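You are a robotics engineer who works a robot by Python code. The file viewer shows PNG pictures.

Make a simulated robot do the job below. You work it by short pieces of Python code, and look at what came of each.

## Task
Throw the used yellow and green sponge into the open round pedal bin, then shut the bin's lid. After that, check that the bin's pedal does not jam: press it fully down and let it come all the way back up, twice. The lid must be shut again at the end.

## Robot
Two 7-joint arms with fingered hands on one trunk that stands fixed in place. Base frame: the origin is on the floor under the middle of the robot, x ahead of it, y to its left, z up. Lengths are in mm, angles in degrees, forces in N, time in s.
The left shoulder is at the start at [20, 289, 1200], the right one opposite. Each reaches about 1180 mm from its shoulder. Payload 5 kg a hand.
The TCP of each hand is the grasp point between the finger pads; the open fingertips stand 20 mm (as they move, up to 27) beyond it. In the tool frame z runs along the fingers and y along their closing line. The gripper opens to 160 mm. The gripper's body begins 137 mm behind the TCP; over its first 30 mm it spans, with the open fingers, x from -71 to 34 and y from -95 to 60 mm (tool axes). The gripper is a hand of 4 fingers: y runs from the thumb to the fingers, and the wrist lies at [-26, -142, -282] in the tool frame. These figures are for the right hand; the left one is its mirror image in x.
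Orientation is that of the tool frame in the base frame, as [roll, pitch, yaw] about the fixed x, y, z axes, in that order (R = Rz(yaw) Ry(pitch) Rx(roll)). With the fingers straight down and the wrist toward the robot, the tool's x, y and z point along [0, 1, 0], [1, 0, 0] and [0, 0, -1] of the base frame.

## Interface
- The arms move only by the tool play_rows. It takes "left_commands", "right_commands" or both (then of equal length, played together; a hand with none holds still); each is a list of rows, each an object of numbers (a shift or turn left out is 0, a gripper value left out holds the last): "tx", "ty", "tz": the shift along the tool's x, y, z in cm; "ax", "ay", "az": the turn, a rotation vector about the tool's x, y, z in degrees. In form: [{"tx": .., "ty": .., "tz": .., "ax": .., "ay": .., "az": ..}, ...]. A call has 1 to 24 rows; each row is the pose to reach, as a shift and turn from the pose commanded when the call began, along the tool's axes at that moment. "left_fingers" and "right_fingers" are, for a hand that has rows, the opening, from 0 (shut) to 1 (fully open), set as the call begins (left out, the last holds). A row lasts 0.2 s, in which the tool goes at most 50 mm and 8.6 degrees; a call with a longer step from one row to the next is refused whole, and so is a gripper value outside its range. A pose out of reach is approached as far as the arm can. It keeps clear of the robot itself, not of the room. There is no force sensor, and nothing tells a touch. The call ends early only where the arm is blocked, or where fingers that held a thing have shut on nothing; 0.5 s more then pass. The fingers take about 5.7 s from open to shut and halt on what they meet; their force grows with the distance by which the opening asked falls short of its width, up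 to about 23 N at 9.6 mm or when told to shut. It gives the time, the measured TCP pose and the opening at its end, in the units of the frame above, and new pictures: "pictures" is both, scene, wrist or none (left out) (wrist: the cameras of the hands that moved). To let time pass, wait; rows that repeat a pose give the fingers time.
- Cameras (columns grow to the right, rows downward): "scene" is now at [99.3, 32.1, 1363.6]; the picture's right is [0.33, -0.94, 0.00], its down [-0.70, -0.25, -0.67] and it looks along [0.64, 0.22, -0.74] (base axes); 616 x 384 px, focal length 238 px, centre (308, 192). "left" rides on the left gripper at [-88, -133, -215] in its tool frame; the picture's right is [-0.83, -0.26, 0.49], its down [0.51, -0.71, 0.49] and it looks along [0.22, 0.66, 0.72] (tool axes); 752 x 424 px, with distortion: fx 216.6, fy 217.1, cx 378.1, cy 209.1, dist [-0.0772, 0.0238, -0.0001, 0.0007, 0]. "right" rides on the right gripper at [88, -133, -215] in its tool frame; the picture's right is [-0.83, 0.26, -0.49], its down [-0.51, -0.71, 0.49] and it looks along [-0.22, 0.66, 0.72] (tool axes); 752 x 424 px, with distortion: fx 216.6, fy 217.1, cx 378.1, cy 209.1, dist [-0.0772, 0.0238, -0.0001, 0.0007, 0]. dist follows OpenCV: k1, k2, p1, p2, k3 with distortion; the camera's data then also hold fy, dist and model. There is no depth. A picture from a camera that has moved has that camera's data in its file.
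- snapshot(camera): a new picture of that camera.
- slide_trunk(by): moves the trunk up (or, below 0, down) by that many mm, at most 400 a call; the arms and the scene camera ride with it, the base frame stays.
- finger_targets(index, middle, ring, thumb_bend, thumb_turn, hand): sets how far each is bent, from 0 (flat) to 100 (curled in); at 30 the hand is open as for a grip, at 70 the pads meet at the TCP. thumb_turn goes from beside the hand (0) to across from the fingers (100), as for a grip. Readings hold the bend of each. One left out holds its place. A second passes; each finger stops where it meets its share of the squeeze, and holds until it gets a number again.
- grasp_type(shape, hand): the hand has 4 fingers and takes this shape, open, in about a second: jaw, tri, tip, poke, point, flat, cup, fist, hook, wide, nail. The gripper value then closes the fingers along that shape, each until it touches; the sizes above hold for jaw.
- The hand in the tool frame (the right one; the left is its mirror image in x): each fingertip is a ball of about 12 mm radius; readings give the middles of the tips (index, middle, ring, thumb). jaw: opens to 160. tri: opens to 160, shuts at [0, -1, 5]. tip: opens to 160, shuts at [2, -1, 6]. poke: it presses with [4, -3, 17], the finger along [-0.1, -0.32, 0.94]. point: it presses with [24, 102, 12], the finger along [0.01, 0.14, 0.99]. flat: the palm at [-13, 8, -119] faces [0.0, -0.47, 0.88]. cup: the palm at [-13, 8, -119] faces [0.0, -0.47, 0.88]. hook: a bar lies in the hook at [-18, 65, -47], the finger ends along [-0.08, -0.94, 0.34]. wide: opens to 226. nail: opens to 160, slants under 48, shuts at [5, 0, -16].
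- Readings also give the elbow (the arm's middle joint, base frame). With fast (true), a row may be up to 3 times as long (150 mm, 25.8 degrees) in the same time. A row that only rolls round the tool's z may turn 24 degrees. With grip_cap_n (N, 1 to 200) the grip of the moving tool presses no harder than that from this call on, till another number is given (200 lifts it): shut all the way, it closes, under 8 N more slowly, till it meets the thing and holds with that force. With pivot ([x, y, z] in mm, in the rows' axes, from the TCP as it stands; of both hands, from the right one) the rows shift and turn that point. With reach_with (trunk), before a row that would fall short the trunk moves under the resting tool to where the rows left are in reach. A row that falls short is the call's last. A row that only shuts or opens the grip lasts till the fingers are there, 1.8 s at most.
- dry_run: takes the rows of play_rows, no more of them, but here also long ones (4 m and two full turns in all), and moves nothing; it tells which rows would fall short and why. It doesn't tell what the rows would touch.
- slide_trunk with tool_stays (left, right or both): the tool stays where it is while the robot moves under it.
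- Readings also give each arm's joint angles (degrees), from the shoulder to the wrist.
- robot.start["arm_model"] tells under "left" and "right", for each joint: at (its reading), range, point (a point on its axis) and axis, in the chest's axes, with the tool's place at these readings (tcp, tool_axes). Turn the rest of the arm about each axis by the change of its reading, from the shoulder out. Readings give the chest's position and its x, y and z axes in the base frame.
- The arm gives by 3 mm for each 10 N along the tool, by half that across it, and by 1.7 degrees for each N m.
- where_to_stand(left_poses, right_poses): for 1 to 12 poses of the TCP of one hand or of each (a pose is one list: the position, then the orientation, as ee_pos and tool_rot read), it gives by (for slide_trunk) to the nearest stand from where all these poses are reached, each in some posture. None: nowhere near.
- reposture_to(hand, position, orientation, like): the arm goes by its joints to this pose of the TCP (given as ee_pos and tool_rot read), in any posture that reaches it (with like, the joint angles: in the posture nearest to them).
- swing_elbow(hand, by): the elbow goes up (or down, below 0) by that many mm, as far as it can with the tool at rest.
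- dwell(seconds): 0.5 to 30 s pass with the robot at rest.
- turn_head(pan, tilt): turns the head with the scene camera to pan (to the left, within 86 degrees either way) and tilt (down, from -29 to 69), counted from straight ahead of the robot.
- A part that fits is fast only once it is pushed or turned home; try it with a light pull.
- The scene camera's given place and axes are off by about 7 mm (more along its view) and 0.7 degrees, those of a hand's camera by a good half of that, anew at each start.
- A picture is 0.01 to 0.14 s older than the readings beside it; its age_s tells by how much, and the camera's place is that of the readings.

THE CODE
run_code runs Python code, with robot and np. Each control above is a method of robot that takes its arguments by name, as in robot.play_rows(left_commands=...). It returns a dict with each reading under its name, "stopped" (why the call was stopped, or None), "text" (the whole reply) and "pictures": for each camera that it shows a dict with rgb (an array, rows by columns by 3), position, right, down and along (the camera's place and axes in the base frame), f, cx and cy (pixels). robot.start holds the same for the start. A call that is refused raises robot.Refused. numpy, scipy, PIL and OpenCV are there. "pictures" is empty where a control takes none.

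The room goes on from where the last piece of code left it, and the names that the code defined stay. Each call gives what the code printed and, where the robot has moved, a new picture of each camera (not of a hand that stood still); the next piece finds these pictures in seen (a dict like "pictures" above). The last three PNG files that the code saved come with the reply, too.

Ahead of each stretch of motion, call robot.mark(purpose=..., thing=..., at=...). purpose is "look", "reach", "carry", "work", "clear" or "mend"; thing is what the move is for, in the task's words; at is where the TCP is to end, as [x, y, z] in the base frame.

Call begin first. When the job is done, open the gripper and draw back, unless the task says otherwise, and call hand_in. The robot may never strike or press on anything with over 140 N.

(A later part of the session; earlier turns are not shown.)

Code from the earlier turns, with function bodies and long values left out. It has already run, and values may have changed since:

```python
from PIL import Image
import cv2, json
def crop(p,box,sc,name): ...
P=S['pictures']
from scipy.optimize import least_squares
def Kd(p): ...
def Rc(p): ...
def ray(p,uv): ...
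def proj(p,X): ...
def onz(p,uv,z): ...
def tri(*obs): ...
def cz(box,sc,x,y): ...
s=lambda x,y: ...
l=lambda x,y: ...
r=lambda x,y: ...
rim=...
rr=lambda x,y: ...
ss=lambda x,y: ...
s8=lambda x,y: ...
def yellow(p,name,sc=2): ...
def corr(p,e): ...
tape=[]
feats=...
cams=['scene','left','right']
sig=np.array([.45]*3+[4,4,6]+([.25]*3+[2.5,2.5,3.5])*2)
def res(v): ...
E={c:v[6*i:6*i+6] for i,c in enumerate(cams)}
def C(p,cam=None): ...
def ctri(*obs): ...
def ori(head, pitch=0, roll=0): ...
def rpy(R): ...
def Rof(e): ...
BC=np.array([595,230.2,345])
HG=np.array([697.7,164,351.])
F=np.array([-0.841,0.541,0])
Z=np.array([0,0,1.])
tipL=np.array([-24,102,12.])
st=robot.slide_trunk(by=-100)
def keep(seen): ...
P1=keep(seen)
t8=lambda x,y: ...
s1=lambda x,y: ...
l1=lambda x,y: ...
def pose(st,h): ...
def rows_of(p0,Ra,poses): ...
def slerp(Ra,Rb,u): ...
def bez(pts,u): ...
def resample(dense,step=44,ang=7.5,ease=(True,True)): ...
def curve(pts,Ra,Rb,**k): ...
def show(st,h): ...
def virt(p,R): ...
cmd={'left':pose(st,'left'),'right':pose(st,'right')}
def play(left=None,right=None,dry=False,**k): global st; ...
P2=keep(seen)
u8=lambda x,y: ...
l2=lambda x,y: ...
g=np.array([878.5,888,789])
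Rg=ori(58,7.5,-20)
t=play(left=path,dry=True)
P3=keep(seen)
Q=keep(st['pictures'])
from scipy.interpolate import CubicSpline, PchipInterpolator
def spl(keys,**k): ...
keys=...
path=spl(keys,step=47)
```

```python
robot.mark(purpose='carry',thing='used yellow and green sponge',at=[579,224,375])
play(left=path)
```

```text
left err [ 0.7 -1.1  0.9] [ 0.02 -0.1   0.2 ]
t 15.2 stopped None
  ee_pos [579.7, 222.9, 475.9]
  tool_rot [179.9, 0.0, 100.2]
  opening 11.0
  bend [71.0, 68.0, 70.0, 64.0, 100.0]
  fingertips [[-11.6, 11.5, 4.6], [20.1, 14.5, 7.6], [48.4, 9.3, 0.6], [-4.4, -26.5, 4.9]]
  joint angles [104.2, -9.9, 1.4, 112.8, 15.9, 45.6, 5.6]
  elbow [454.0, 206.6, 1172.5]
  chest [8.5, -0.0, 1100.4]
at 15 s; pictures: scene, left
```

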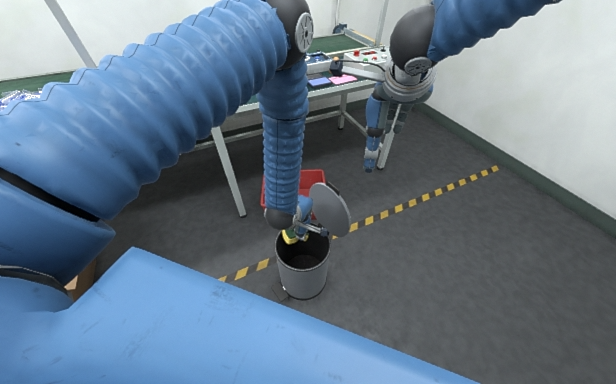

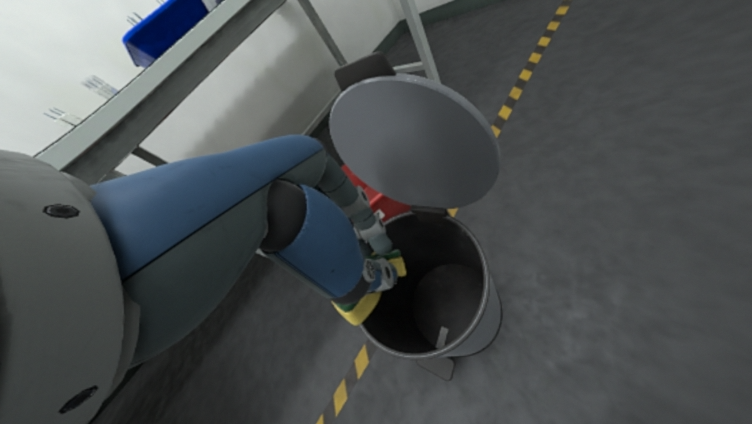

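```python
P4=keep(seen)
def circ(c,r,n=60): return np.array([[c[0]+r*np.cos(a),c[1]+r*np.sin(a),c[2]] for a in np.linspace(0,2*np.pi,n)])
def over(p,box,sc,name,curves=(),pts=()):
    im=np.array(Image.fromarray(np.asarray(p['rgb']).astype('uint8')).crop(box).resize(((box[2]-box[0])*sc,(box[3]-box[1])*sc),Image.BICUBIC))
    for X in curves:
        uv=(proj(C(p),X)+0.5-box[:2])*sc; cv2.polylines(im,[uv.astype('int32')],True,(255,0,0),1)
    for X in pts:
        uv=((proj(C(p),X)+0.5-box[:2])*sc)[0]; cv2.circle(im,tuple(int(a) for a in uv),3,(0,255,0),-1)
    Image.fromarray(im).save(name)
PED=np.array([[472,360,40],[425.5,283,40],[459.5,257.6,40],[506,333,40.]])
over(P4['left'],(310,190,520,400),5,'a.png',[circ(BC,119.5),PED],[[716,192.6,348],[679,135.5,354]])
over(P4['left'],(310,40,520,230),5,'b.png',[],[[716,192.6,348],[679,135.5,354],[740.8,176.7,615],[702.9,120.2,615]])
```

```text
at 15 s; pictures: a.png, b.png
```

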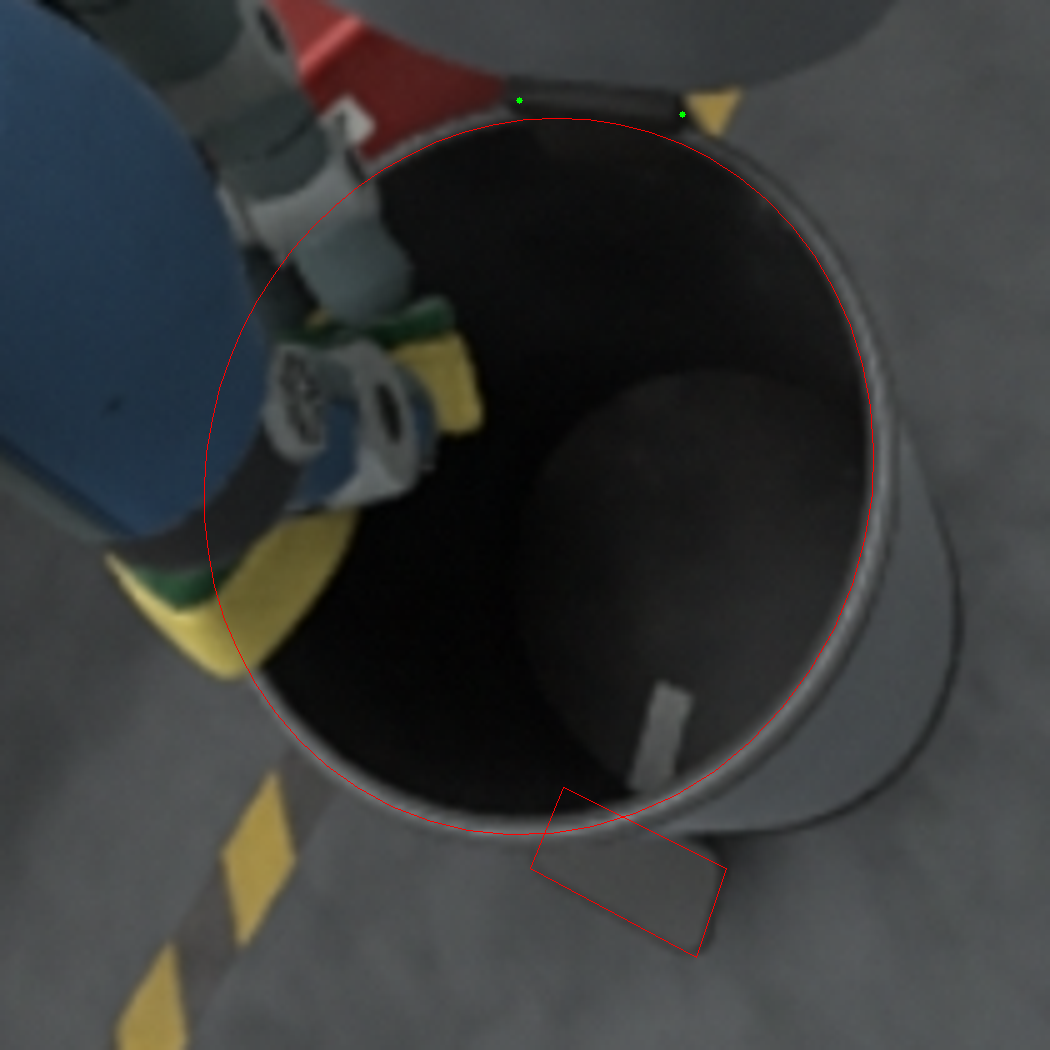

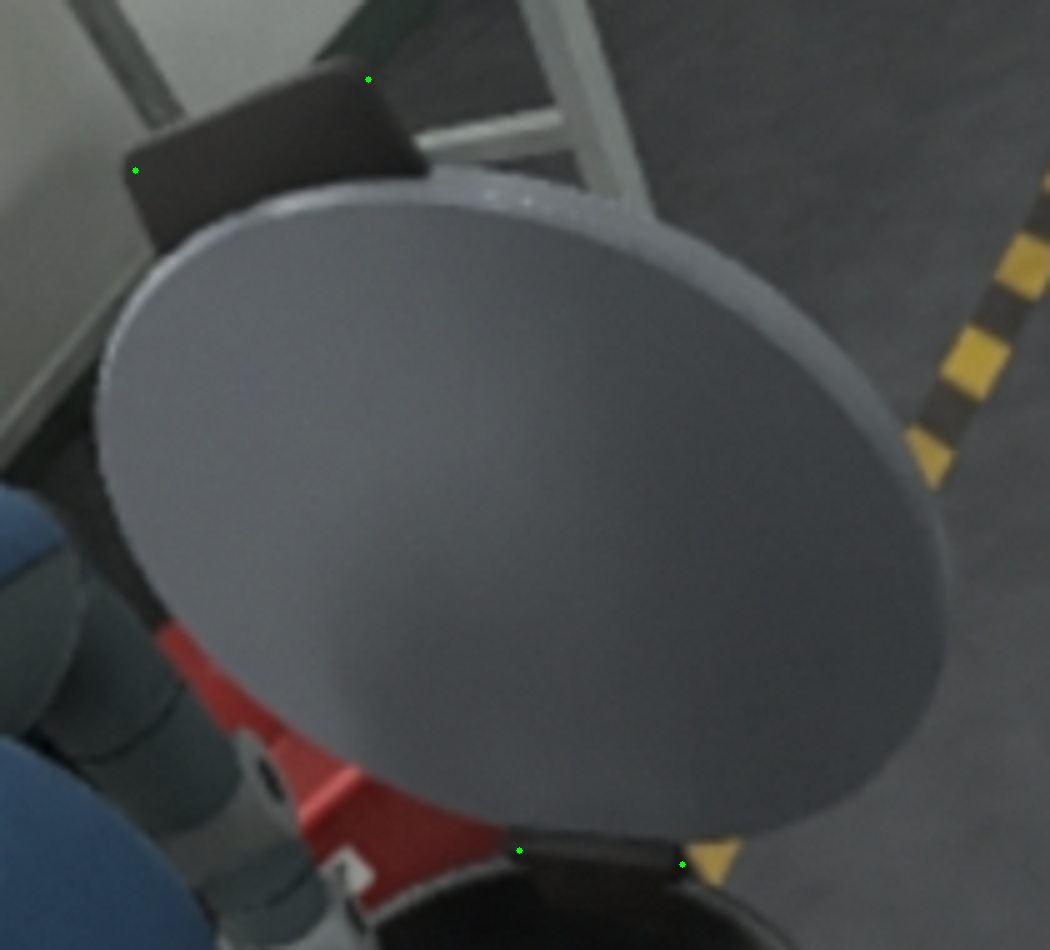

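```python
robot.mark(purpose='carry',thing='used yellow and green sponge',at=[586,223,356])
st=robot.slide_trunk(by=-98)
show(st,'left'); print(st['trunk travel left (down, up)'])
cmd={'left':pose(st,'left'),'right':pose(st,'right')}
if st['stopped'] is None:
    Rd=ori(10,0,0); d=np.array([586,223,356.])
    play(left=[((cmd['left'][0]+d)/2,Rd)]+[(d,Rd)]*10,left_fingers=0.55)
```

```text
t 17.1 stopped None
  ee_pos [580.3, 223.1, 378.6]
  tool_rot [179.9, 0.0, 100.2]
  opening 11.0
  bend [71.0, 68.0, 70.0, 64.0, 100.0]
  fingertips [[-11.6, 11.5, 4.6], [20.1, 14.5, 7.6], [48.4, 9.3, 0.6], [-4.4, -26.5, 4.9]]
  joint angles [104.3, -10.0, 1.4, 112.7, 15.9, 45.3, 5.7]
  elbow [455.9, 209.1, 1076.0]
  chest [7.2, 1.2, 1001.8]
[-4.0, 686.0]
left err [-1.4 -0.3  0.4] [ 0.12 -0.08 -0.3 ]
t 19.4 stopped None
  ee_pos [584.6, 222.7, 356.4]
  tool_rot [179.9, -0.1, 99.7]
  opening 89.1
  bend [48.0, 48.0, 48.0, 47.0, 100.0]
  fingertips [[-10.4, 56.0, 6.1], [19.6, 56.8, 5.2], [49.1, 56.9, 0.1], [0.9, -57.9, 5.2]]
  joint angles [101.4, -9.7, 0.9, 109.6, 15.2, 45.2, 5.4]
  elbow [458.0, 214.0, 1054.2]
  chest [7.4, 1.2, 1001.6]
at 19 s; pictures: scene, right, left
```

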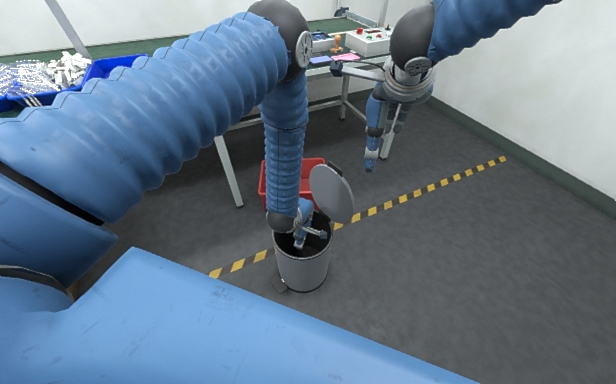

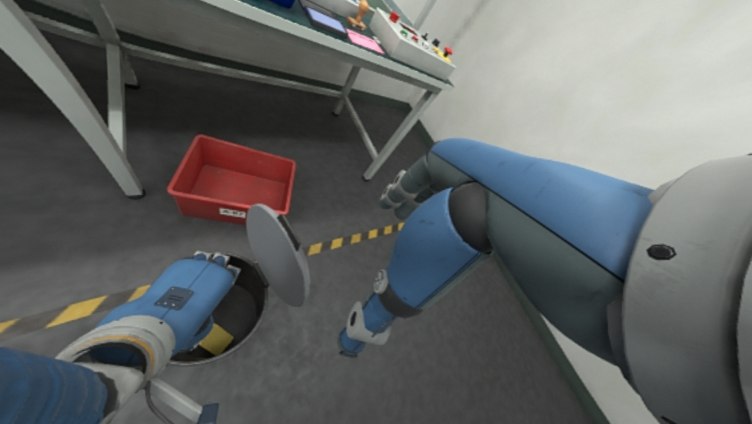

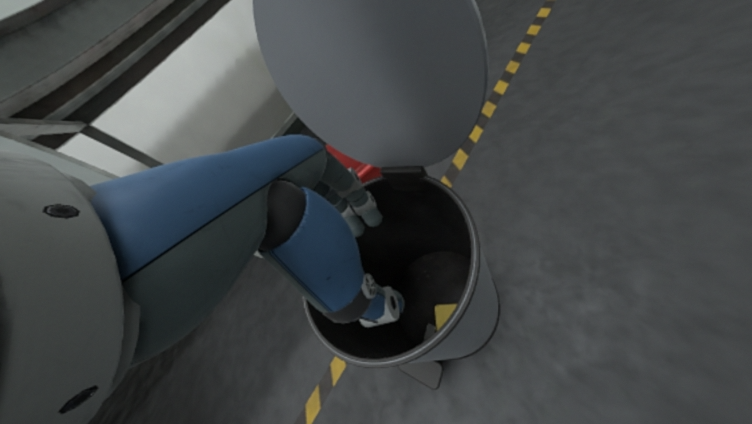

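```python
P5=keep(seen)
def cropg(p,box,sc,name,gam=0.7):
    a=(255*(np.asarray(p['rgb'])/255.)**gam).astype('uint8')
    im=Image.fromarray(a).crop(box); im.resize((im.width*sc,im.height*sc),Image.BICUBIC).save(name)
cropg(P5['left'],(290,150,520,400),4,'a.png')
cropg(P5['right'],(150,190,330,380),5,'b.png')
cropg(P5['scene'],(250,150,380,300),7,'c.png')
show(st,'right')
```

```text
t 19.4 stopped None
  ee_pos [661.1, 36.8, 778.1]
  tool_rot [-179.9, 0.1, 90.1]
  opening 159.2
  bend [30.0, 30.0, 30.0, 30.0, 97.0]
  fingertips [[10.6, 91.0, 4.8], [-18.6, 91.6, 6.1], [-48.1, 93.3, -0.9], [0.6, -92.6, 2.7]]
  joint angles [137.9, 0.7, 43.3, 105.1, 89.2, 42.6, -79.8]
  elbow [337.8, -268.2, 1319.1]
  chest [7.4, 1.2, 1001.6]
at 19 s; pictures: a.png, b.png, c.png
```

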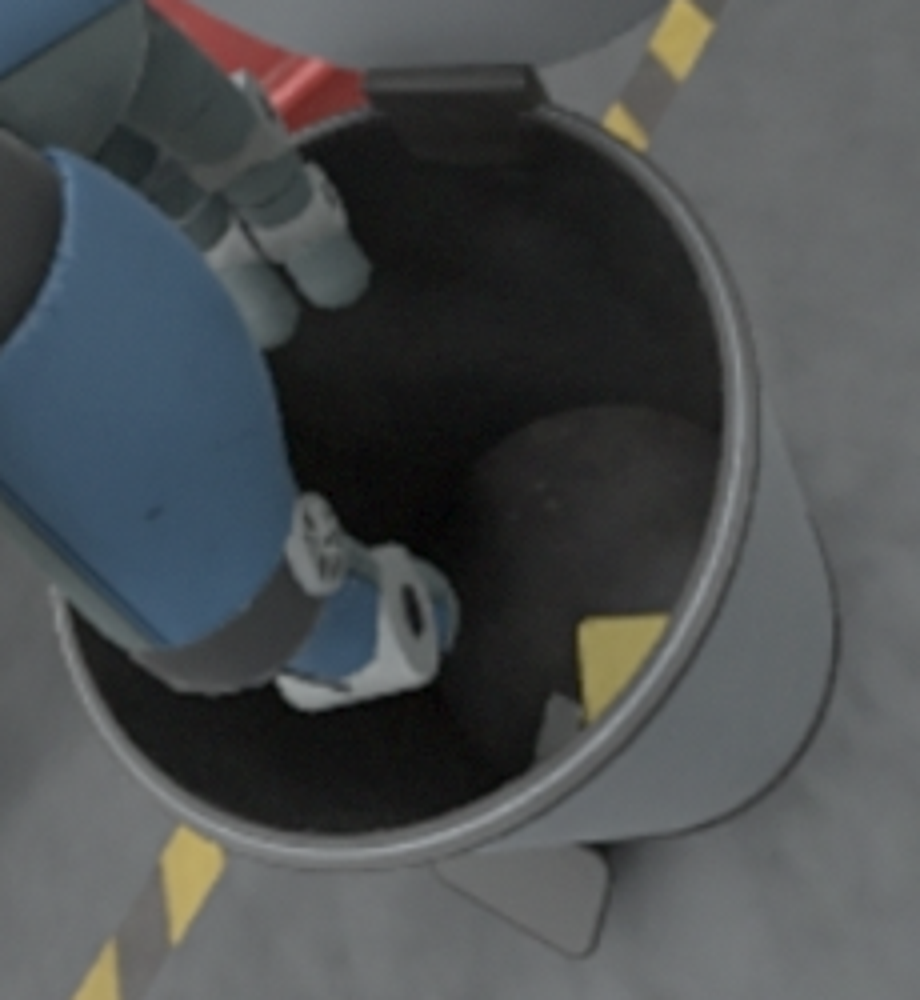

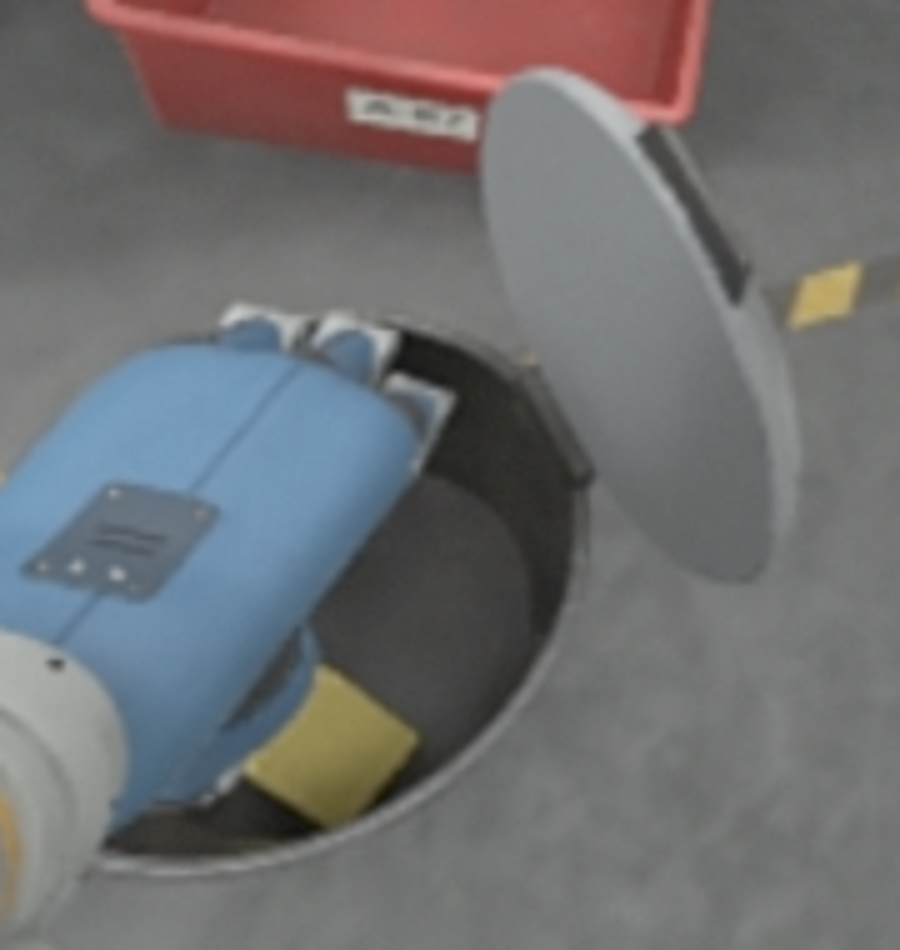

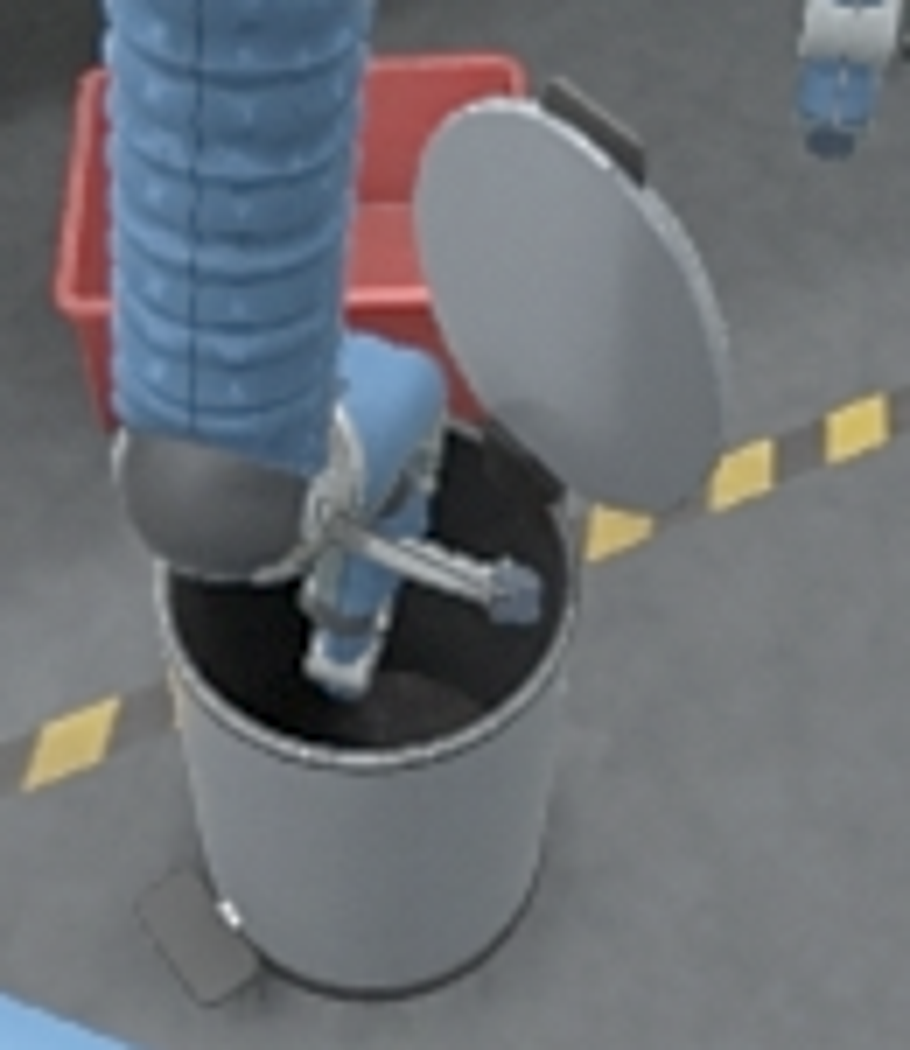

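```python
l5=lambda x,y:(P5['left'],cz((290,150),4,x,y)); r5=lambda x,y:(P5['right'],cz((150,190),5,x,y)); s5=lambda x,y:(P5['scene'],cz((250,150),7,x,y))
l4=lambda x,y:(P4['left'],cz((310,190),5,x,y)); l4b=lambda x,y:(P4['left'],cz((310,40),5,x,y))
rim2=rim+[l5(*q) for q in [(62,610),(105,725),(200,810),(340,843),(480,812),(600,725),(690,600),(738,440),(722,290),(650,170),(560,118)]]+\
 [l4(*q) for q in [(270,700),(370,795),(520,828),(680,795),(810,680),(875,540),(872,370),(800,210),(720,145),(420,135)]]+\
 [r5(*q) for q in [(170,870),(300,852),(430,785),(530,690),(578,570)]]+[s5(*q) for q in [(163,590),(205,690),(290,748),(380,758),(480,730),(550,665),(572,580)]]
feats2=dict(feats)
for n in ('hA','hB','tA','tB'): feats2.pop(n)
feats2.update({'hA':[l5(365,70),r5(533,367),l4(505,80),s5(490,422)],'hB':[l5(528,66),r5(592,468),l4(683,95),s5(566,486)],
 'tA':[s1(548,80),l1(296,73),l4b(120,155),s5(556,76),r5(665,125)],'tB':[s1(630,152),l1(474,54),l4b(350,52),s5(645,150),r5(750,265)],
 'p1':[s1(148,820),l1(242,910),l4(530,868),l5(430,872),s5(130,905)],'p2':[s1(214,920),l1(396,929),l4(701,958),l5(587,963),s5(204,1012),r(128,828)],
 'p3':[s1(268,880),l4(728,860),l5(614,860),s5(264,968)],
 'link':[s(248,808),l(357,918),s1(238,826),l1(310,851),s5(231,914)],
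 'sfr':[s8(520,382),u8(458,373),l2(472,422)],'band':[u8(60,638),(P2['left'],(282,350)),(P['left'],cz((200,130),4,400,722))]})
feats2['stain']=feats['stain']+[u8(762,470),(P2['left'],(517,309)),(P3['left'],(537,325))]
def tapes(p):
    out=[]
    for uv,X,a in yellow(C(p),''):
        n=round(((X[0]-494)-(X[1]-555.6))/2/85.14)
        if np.linalg.norm(X[:2]-[494+85.14*n,555.6-85.14*n])<7 and n not in(2,3,4,5): out.append((p,uv,n))
    return out
tape2=tape+sum([tapes(p) for Q in (P1,P4,P5) for p in Q.values()],[])
def bundle(feats2,rim2,tape2):
    names=list(feats2); X0=np.concatenate([ctri(*feats2[n])[0] for n in names])
    def res(v):
        E_={c:v[6*i:6*i+6] for i,c in enumerate(cams)}; cache={}
        def Cc(p):
            if id(p) not in cache: cache[id(p)]=corr(p,E_[p['cam']])
            return cache[id(p)]
        out=list(v[:18]/sig); t=v[18:22]; c=v[22:26]
        for p,uv,n in tape2: out+=list((proj(Cc(p),[t[0]+n*t[2],t[1]+n*t[3],0.5])[0]-uv)/0.6)
        for p,uv in rim2: out.append((np.linalg.norm(onz(Cc(p),uv,c[2])[:2]-c[:2])-c[3])/2)
        for i,n in enumerate(names):
            for p,uv in feats2[n]: out+=list((proj(Cc(p),v[26+3*i:29+3*i])[0]-uv)/0.8)
        return np.array(out)
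    o=least_squares(res,np.r_[np.concatenate([E[c] for c in cams]),494,556,85,-85,595,230,345,119,X0],loss='soft_l1',max_nfev=15)
    v=o.x;print(v[:18].reshape(3,6),v[18:22],v[22:26],np.sqrt((o.fun**2).mean()))
    G={n:v[26+3*i:29+3*i] for i,n in enumerate(names)}
    for n in G: print(n,G[n])
    return v,G
v,G=bundle(feats2,rim2,tape2)
E={c:v[6*i:6*i+6] for i,c in enumerate(cams)}
```

```text
[[ 0.07 -0.17 -0.92  1.5  -1.72 -3.34]
 [ 0.05  0.11 -0.3   0.85  1.73  4.54]
 [ 0.55  0.84 -0.35  0.27  0.6   0.14]] [495.25 553.71  85.39 -84.78] [596.37 228.97 345.97 119.63] 0.6328925220011388
stain [927.13 719.29 760.62]
pink [1311.1   285.35  770.69]
blue [1219.19  378.32  779.16]
label [924.24 408.95  99.06]
hA [715.69 193.15 361.79]
hB [684.83 136.8  357.29]
tA [739.94 178.17 617.24]
tB [704.1  122.26 618.15]
p1 [472.39 360.43  37.98]
p2 [425.37 281.64  40.58]
p3 [464.46 257.74  35.96]
link [491.22 293.99  35.97]
sfr [923.6  909.62 787.82]
band [658.06 940.86 762.83]
at 19 s; pictures: none, as the robot has not moved
```

```python
BC=np.array([596.4,229,0]); F=np.array([-0.849,0.528,0]); F/=np.linalg.norm(F); A=np.array([F[1],-F[0],0])
def B(f,a,z): return BC+f*F+a*A+z*Z
def toB(X): X=np.array(X)-BC; return np.array([X@F,X@A,X@Z]).T
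for n in ('hA','hB','tA','tB','p1','p2','p3','link'): print(n,toB(G[n]))
oP=(-28,3,0); RP=ori(*oP)
wait=B(195,0,362)-RP@tipL; print(wait)
outL=spl([(cmd['left'][0],(10,0,0)),([566,235,390],(7,0,0)),([460,312,396],(-10,1,0)),(wait,oP)])
down=curve([wait,B(185,0,150)-RP@tipL,B(153,0,70)-RP@tipL],RP,RP)+[(B(153,0,z)-RP@tipL,RP) for z in (30,5)]
print(len(outL),len(down),play(left=outL+down,dry=True))
idxR=np.array([10.6,91,4.8])
def lidpt(th,r_,n): 
    t=np.radians(th); return B(-127+r_*np.cos(t)-n*np.sin(t),0,350+r_*np.sin(t)+n*np.cos(t))
RR=ori(15,0,0)
beh=lidpt(95,222,55)-RR@idxR; print(beh)
reachR=curve([cmd['right'][0],beh],cmd['right'][1],RR)
push=[(lidpt(th,222,30)-RR@idxR,RR) for th in range(95,-1,-8)]
print(play(right=reachR+push,dry=True))
```

```text
hA [-120.23   32.55  361.79]
hB [-123.79  -31.59  357.29]
tA [-148.74   32.64  617.24]
tB [-147.83  -33.76  618.15]
p1 [174.72  46.12  37.98]
p2 [173.04 -45.62  40.58]
p3 [127.22 -45.28  35.96]
link [123.64  -0.36  35.97]
[351.59 401.29 368.65]
9 10 every row is in reach
left fingertips at the last pose, as now bent (base frame): [[432.0, 344.0, 8.0], [447.0, 370.0, 8.0], [461.0, 397.0, 14.0], [337.0, 409.0, 3.0]]
[682.05  88.99 571.16]
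right hand would fall short: row 8, 9, 10, 11, 12, 13, 14, 15, 16, 17, 18 (row 8: the arm would meet the other arm; short by 11.0 mm and 0.0 degrees; the last pose is in reach with the trunk moved by 50.0 mm; with reach_with the robot looks for a place from which the rows are in reach)
right fingertips at the last pose, as now bent (base frame): [[520.0, 277.0, 407.0], [529.0, 248.0, 406.0], [537.0, 220.0, 412.0], [345.0, 219.0, 409.0]]
at 19 s; pictures: scene
```

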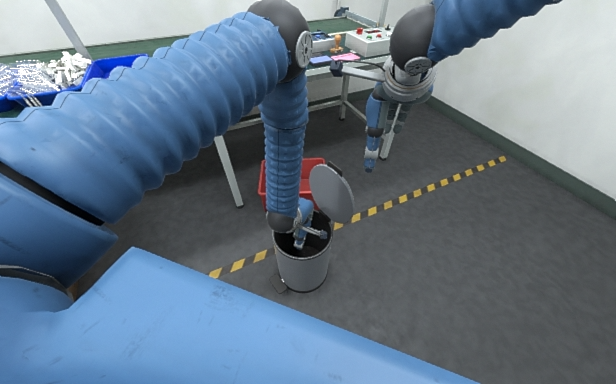

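```python
robot.mark(purpose='clear',thing='open round pedal bin',at=wait.round().tolist())
play(left=outL)
print(play(right=reachR+push,dry=True))
```

```text
left err [ 0.91 -0.39  2.05] [-0.28 -0.31 -0.4 ]
t 21.8 stopped None
  ee_pos [352.5, 400.9, 370.7]
  tool_rot [176.6, 0.1, 61.6]
  opening 89.2
  bend [48.0, 48.0, 48.0, 47.0, 100.0]
  fingertips [[-10.4, 56.0, 6.1], [19.6, 56.8, 5.2], [49.1, 56.9, 0.1], [0.1, -57.6, 5.0]]
  joint angles [90.3, 12.3, -24.5, 125.0, -45.0, 81.9, -6.8]
  elbow [455.9, 398.1, 974.4]
  chest [6.3, 2.0, 1001.5]
every row is in reach
right fingertips at the last pose, as now bent (base frame): [[520.0, 277.0, 407.0], [529.0, 248.0, 406.0], [537.0, 220.0, 412.0], [345.0, 219.0, 409.0]]
at 22 s; pictures: scene, left
```

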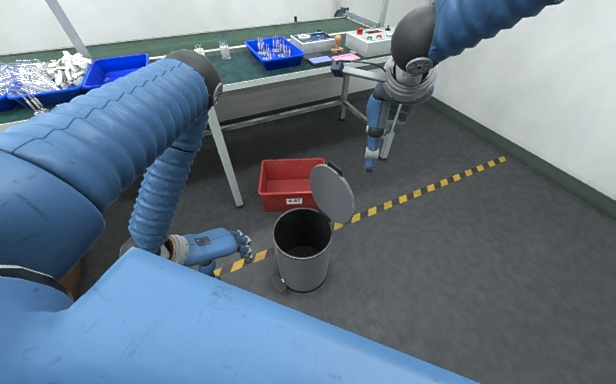

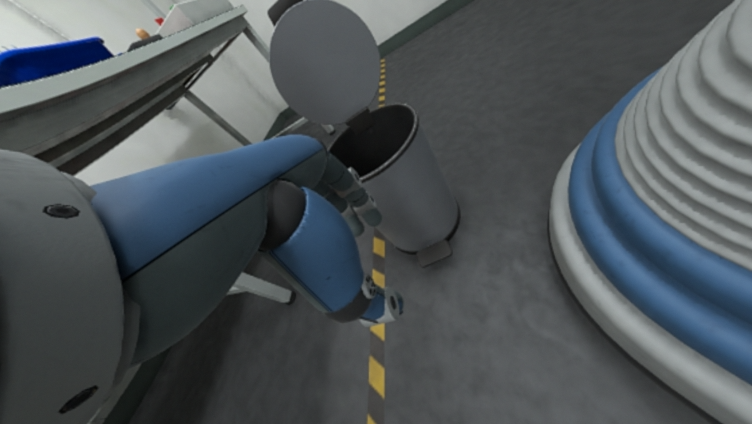

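```python
P6=keep(seen)
Q=keep(robot.snapshot(camera='right')['pictures']); cropg(Q['right'],(120,190,330,400),4,'a.png')
robot.mark(purpose='reach',thing="the bin's lid",at=beh.round().tolist())
play(right=reachR)
```

```text
right err [ 3.15 -2.29  0.64] [ 0.  -0.  -0.2]
t 24.2 stopped None
  ee_pos [685.2, 86.7, 571.8]
  tool_rot [180.0, 0.0, 104.8]
  opening 159.3
  bend [30.0, 30.0, 30.0, 30.0, 97.0]
  fingertips [[10.6, 91.0, 4.8], [-18.6, 91.6, 6.1], [-48.1, 93.3, -0.9], [0.6, -92.6, 2.7]]
  joint angles [116.0, -6.0, 36.5, 95.6, 59.0, 33.0, -67.9]
  elbow [429.7, -223.8, 1171.7]
  chest [7.8, 3.3, 1001.0]
at 24 s; pictures: scene, right, a.png
```

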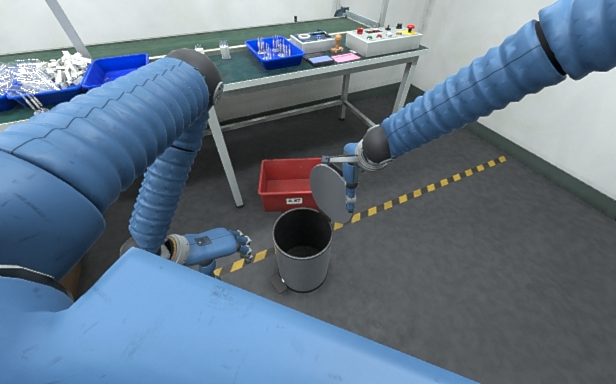

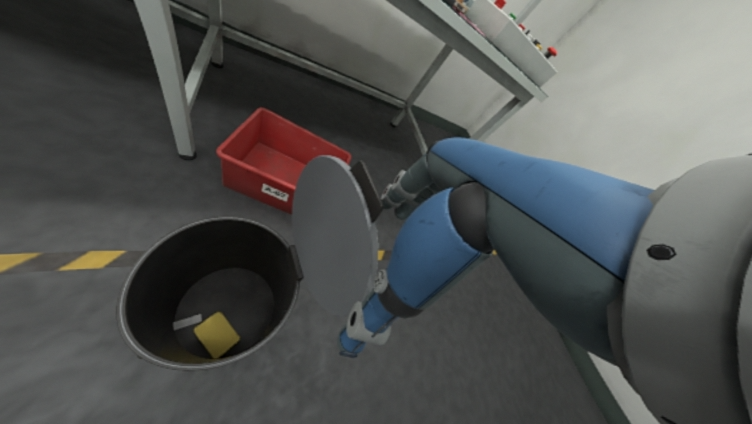

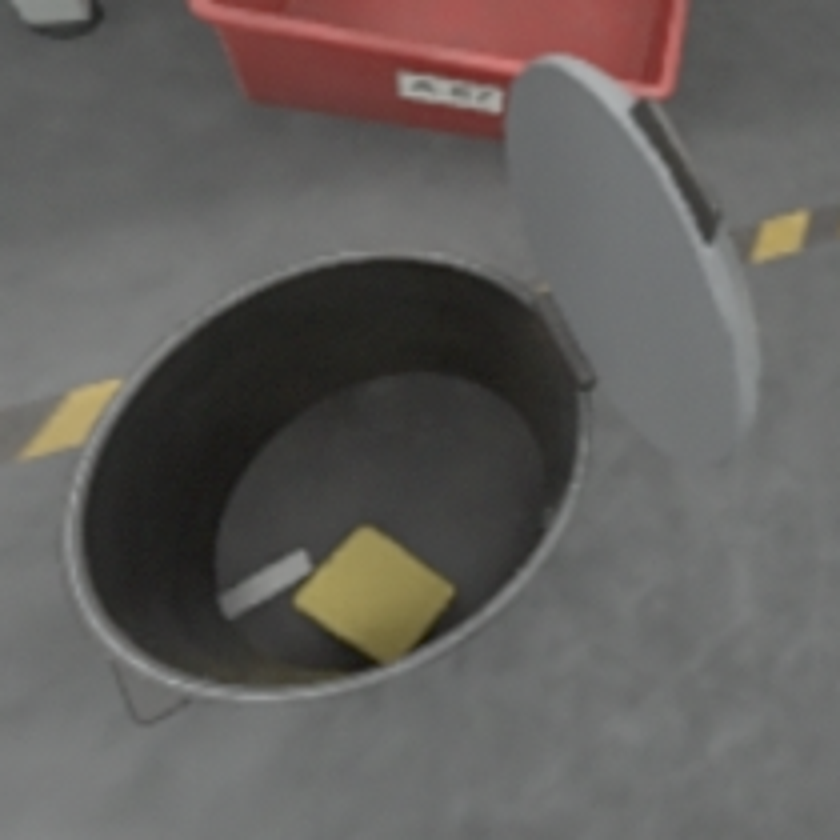

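```python
P7=keep(seen)
push=[(lidpt(th,222,30)-RR@idxR,RR) for th in (98,94,89,83,77,71,66)]
robot.mark(purpose='work',thing="the bin's lid",at=push[-1][0].round().tolist())
play(right=push,pictures='both')
Q=keep(st['pictures']); cropg(Q['scene'],(230,130,400,300),5,'a.png')
```

```text
right err [ 0.71  0.95 -0.21] [ 0.  -0.  -0.2]
t 26.3 stopped None
  ee_pos [566.4, 162.3, 569.6]
  tool_rot [180.0, 0.0, 104.8]
  opening 160.1
  bend [30.0, 30.0, 30.0, 30.0, 97.0]
  fingertips [[10.9, 91.7, 5.5], [-18.6, 91.6, 6.1], [-48.1, 93.3, -0.9], [0.6, -92.6, 2.7]]
  joint angles [116.3, -12.0, 45.2, 104.8, 57.0, 46.3, -57.3]
  elbow [416.6, -173.0, 1172.0]
  chest [7.3, 3.2, 1002.2]
at 26 s; pictures: scene, right, a.png
```

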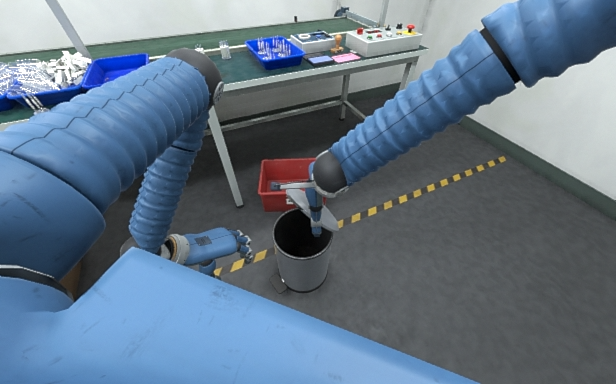

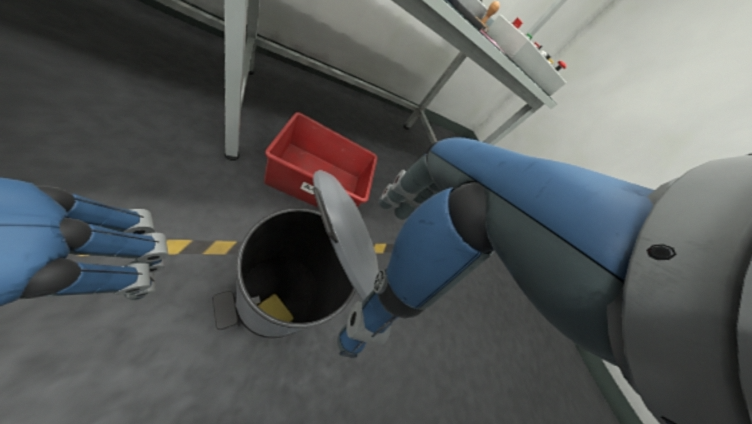

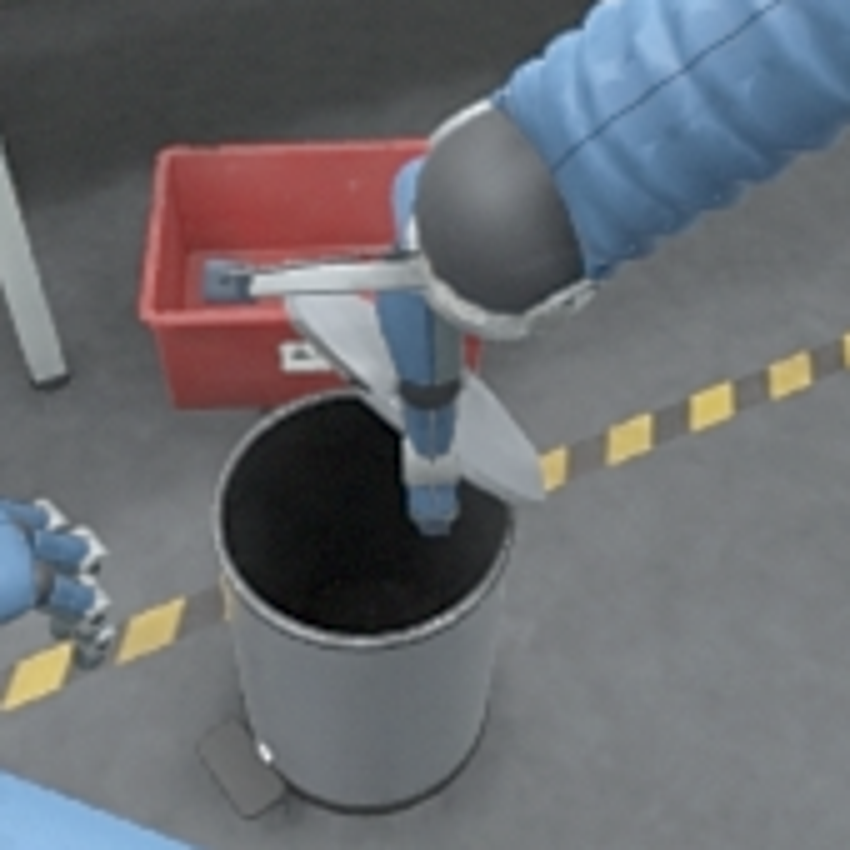

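```python
a=robot.snapshot(camera='right'); print(a['text'][:200]); Q1=keep(a['pictures'])
b=robot.snapshot(camera='scene'); Q2=keep(b['pictures'])
c=robot.snapshot(camera='left'); Q3=keep(c['pictures'])
cropg(Q1['right'],(190,150,420,370),4,'a.png');cropg(Q2['scene'],(230,130,400,300),5,'b.png');cropg(Q3['left'],(260,0,500,280),3,'c.png')
```

```text
taken
at 27 s; pictures: a.png, b.png, c.png
```

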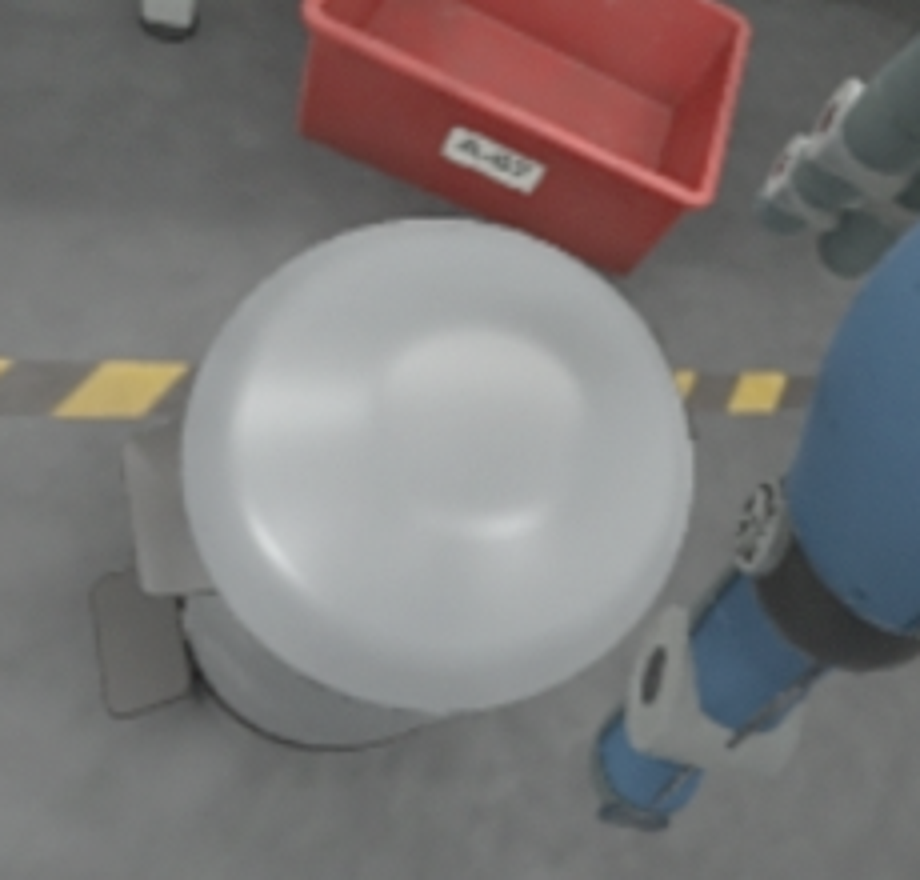

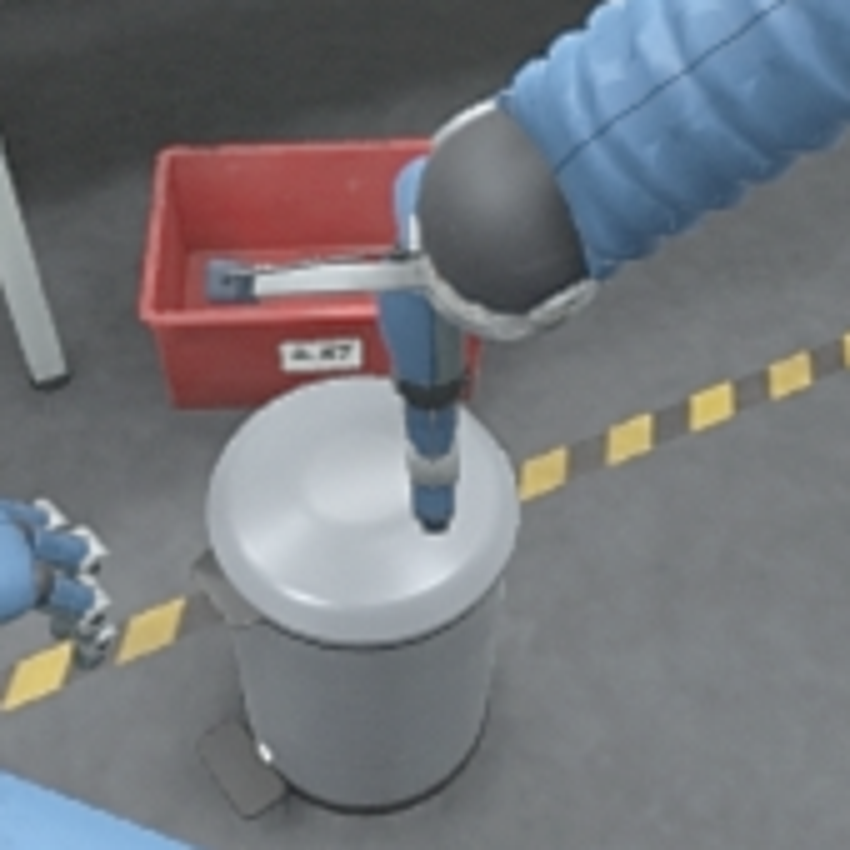

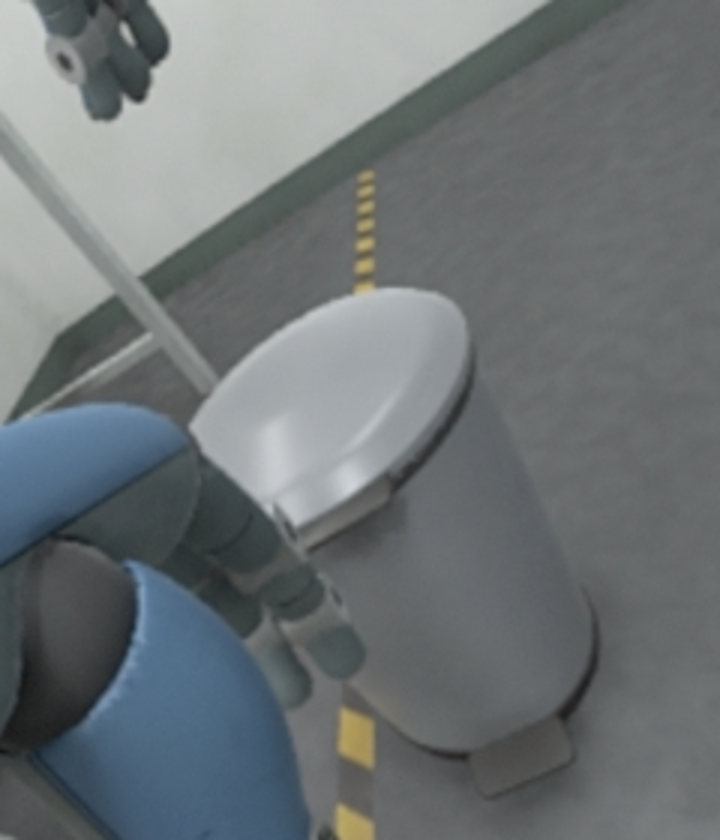

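```python
r8=lambda x,y:(Q1['right'],cz((190,150),4,x,y)); s9=lambda x,y:(Q2['scene'],cz((230,130),5,x,y)); l8=lambda x,y:(Q3['left'],cz((260,0),3,x,y))
for n,ob in [('tabB',[r8(143,596),s9(231,626),l8(390,500)]),('tabA',[r8(122,440),s9(191,567)]),('p1',[r8(88,580),s9(196,747),l8(482,801)]),('p2',[r8(108,720),s9(247,821),l8(579,761)]),('p3',[r8(194,699),s9(288,791),l8(562,714)]),('p4',[s9(234,720),l8(467,755)])]:
    X,e=ctri(*ob); print(n,toB(X),e)
Q4=keep(robot.snapshot(camera='left')['pictures'])
cropg(Q4['left'],(310,85,470,275),5,'a.png')
Q5=keep(robot.snapshot(camera='scene')['pictures']);cropg(Q5['scene'],(230,130,400,300),5,'b.png')
```

```text
tabB [146.7  -32.24 358.3 ] [0.2, 2.2, 2.1]
tabA [144.48  31.79 358.5 ] [1.5, 1.5]
p1 [174.37  45.59  39.5 ] [2.8, 3.2, 1.2]
p2 [174.58 -44.98  38.2 ] [1.6, 1.5, 0.8]
p3 [128.37 -49.22  43.  ] [1.0, 1.5, 1.2]
p4 [130.57  41.62  47.3 ] [2.5, 2.5]
at 27 s; pictures: a.png, b.png
```

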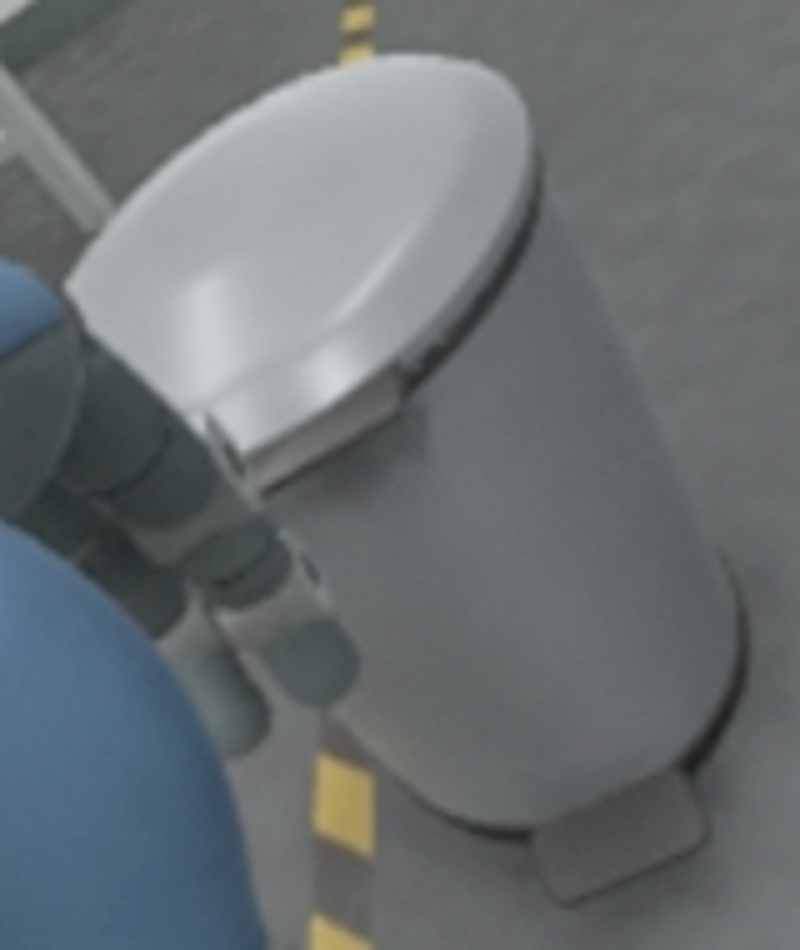

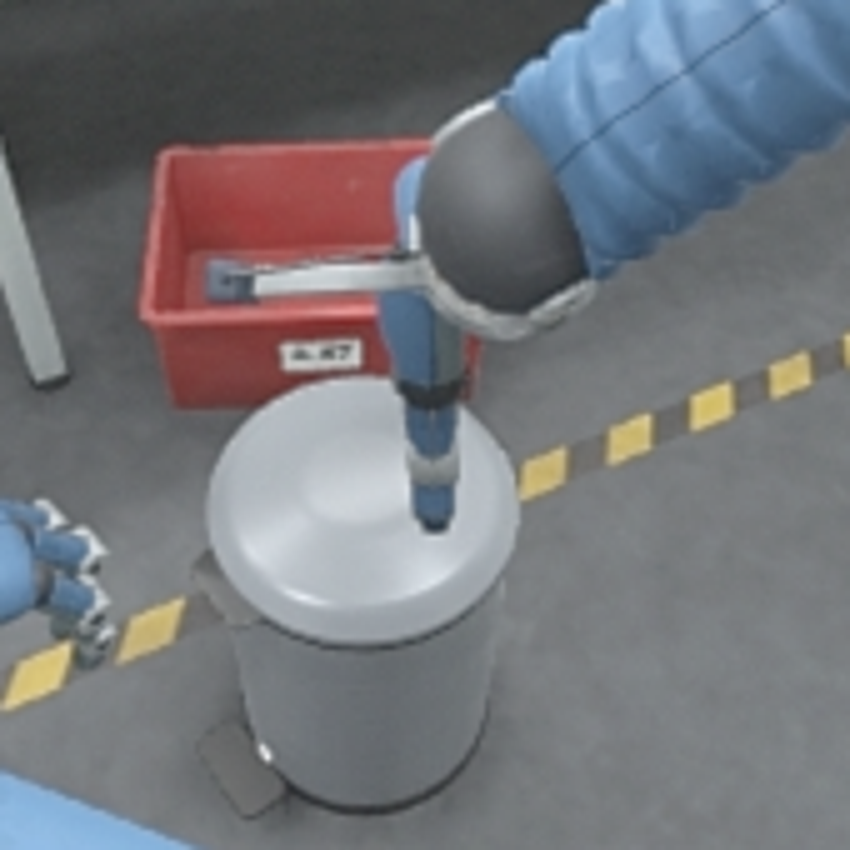

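```python
REF={'scene':Q5['scene'],'left':Q4['left'],'right':Q1['right']}
parkR=np.array([580,70,700.])
robot.mark(purpose='clear',thing="the bin's lid",at=parkR.tolist())
play(right=curve([cmd['right'][0],parkR],RR,RR))
abv=B(154,0,62)-RP@tipL
robot.mark(purpose='reach',thing="the bin's pedal",at=abv.round().tolist())
st=robot.grasp_type(shape='point',hand='left'); show(st,'left')
down=curve([wait,B(185,0,150)-RP@tipL,abv],RP,RP)
t=play(left=down,dry=True); print(t)
if t.startswith('every'): play(left=down)
```

```text
right err [-0.3 -2.1 -1.8] [ 0.1   0.03 -0.  ]
t 28.6 stopped None
  ee_pos [579.7, 67.9, 698.2]
  tool_rot [180.0, -0.1, 105.0]
  opening 160.1
  bend [30.0, 30.0, 30.0, 30.0, 97.0]
  fingertips [[10.9, 91.7, 5.5], [-18.6, 91.6, 6.1], [-48.1, 93.3, -0.9], [0.6, -92.6, 2.7]]
  joint angles [131.8, 1.4, 45.5, 116.3, 65.7, 40.4, -67.6]
  elbow [368.0, -274.3, 1283.3]
  chest [7.3, 2.5, 1000.8]
t 30.2 stopped None
  ee_pos [352.1, 401.2, 370.9]
  tool_rot [177.2, -0.2, 61.8]
  opening 0.1
  bend [27.0, 97.0, 98.0, 97.0, 60.0]
  fingertips [[-24.7, 102.6, -0.6], [17.0, -13.4, -81.9], [45.1, -16.5, -93.6], [-29.6, 52.4, -43.0]]
  joint angles [90.6, 11.9, -24.6, 125.3, -44.5, 81.3, -6.8]
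  elbow [455.0, 395.8, 976.3]
  chest [7.2, 2.4, 1000.9]
every row is in reach
left fingertips at the last pose, as now bent (base frame): [[465.0, 312.0, 75.0], [380.0, 404.0, 150.0], [390.0, 431.0, 161.0], [417.0, 332.0, 113.0]]
left err [-2.4   3.37 -1.75] [-0.09  0.05 -0.4 ]
t 32.4 stopped None
  ee_pos [384.0, 383.0, 66.9]
  tool_rot [177.0, 0.1, 61.6]
  opening 0.1
  bend [28.0, 100.0, 100.0, 100.0, 87.0]
  fingertips [[-24.6, 99.8, 0.3], [16.9, -11.4, -90.2], [45.5, -16.3, -97.8], [-29.1, 49.0, -42.0]]
  joint angles [56.4, 11.6, -10.1, 74.8, -36.0, 64.0, 1.8]
  elbow [366.6, 387.9, 734.2]
  chest [6.8, 2.8, 1003.2]
at 32 s; pictures: scene, right, left
```

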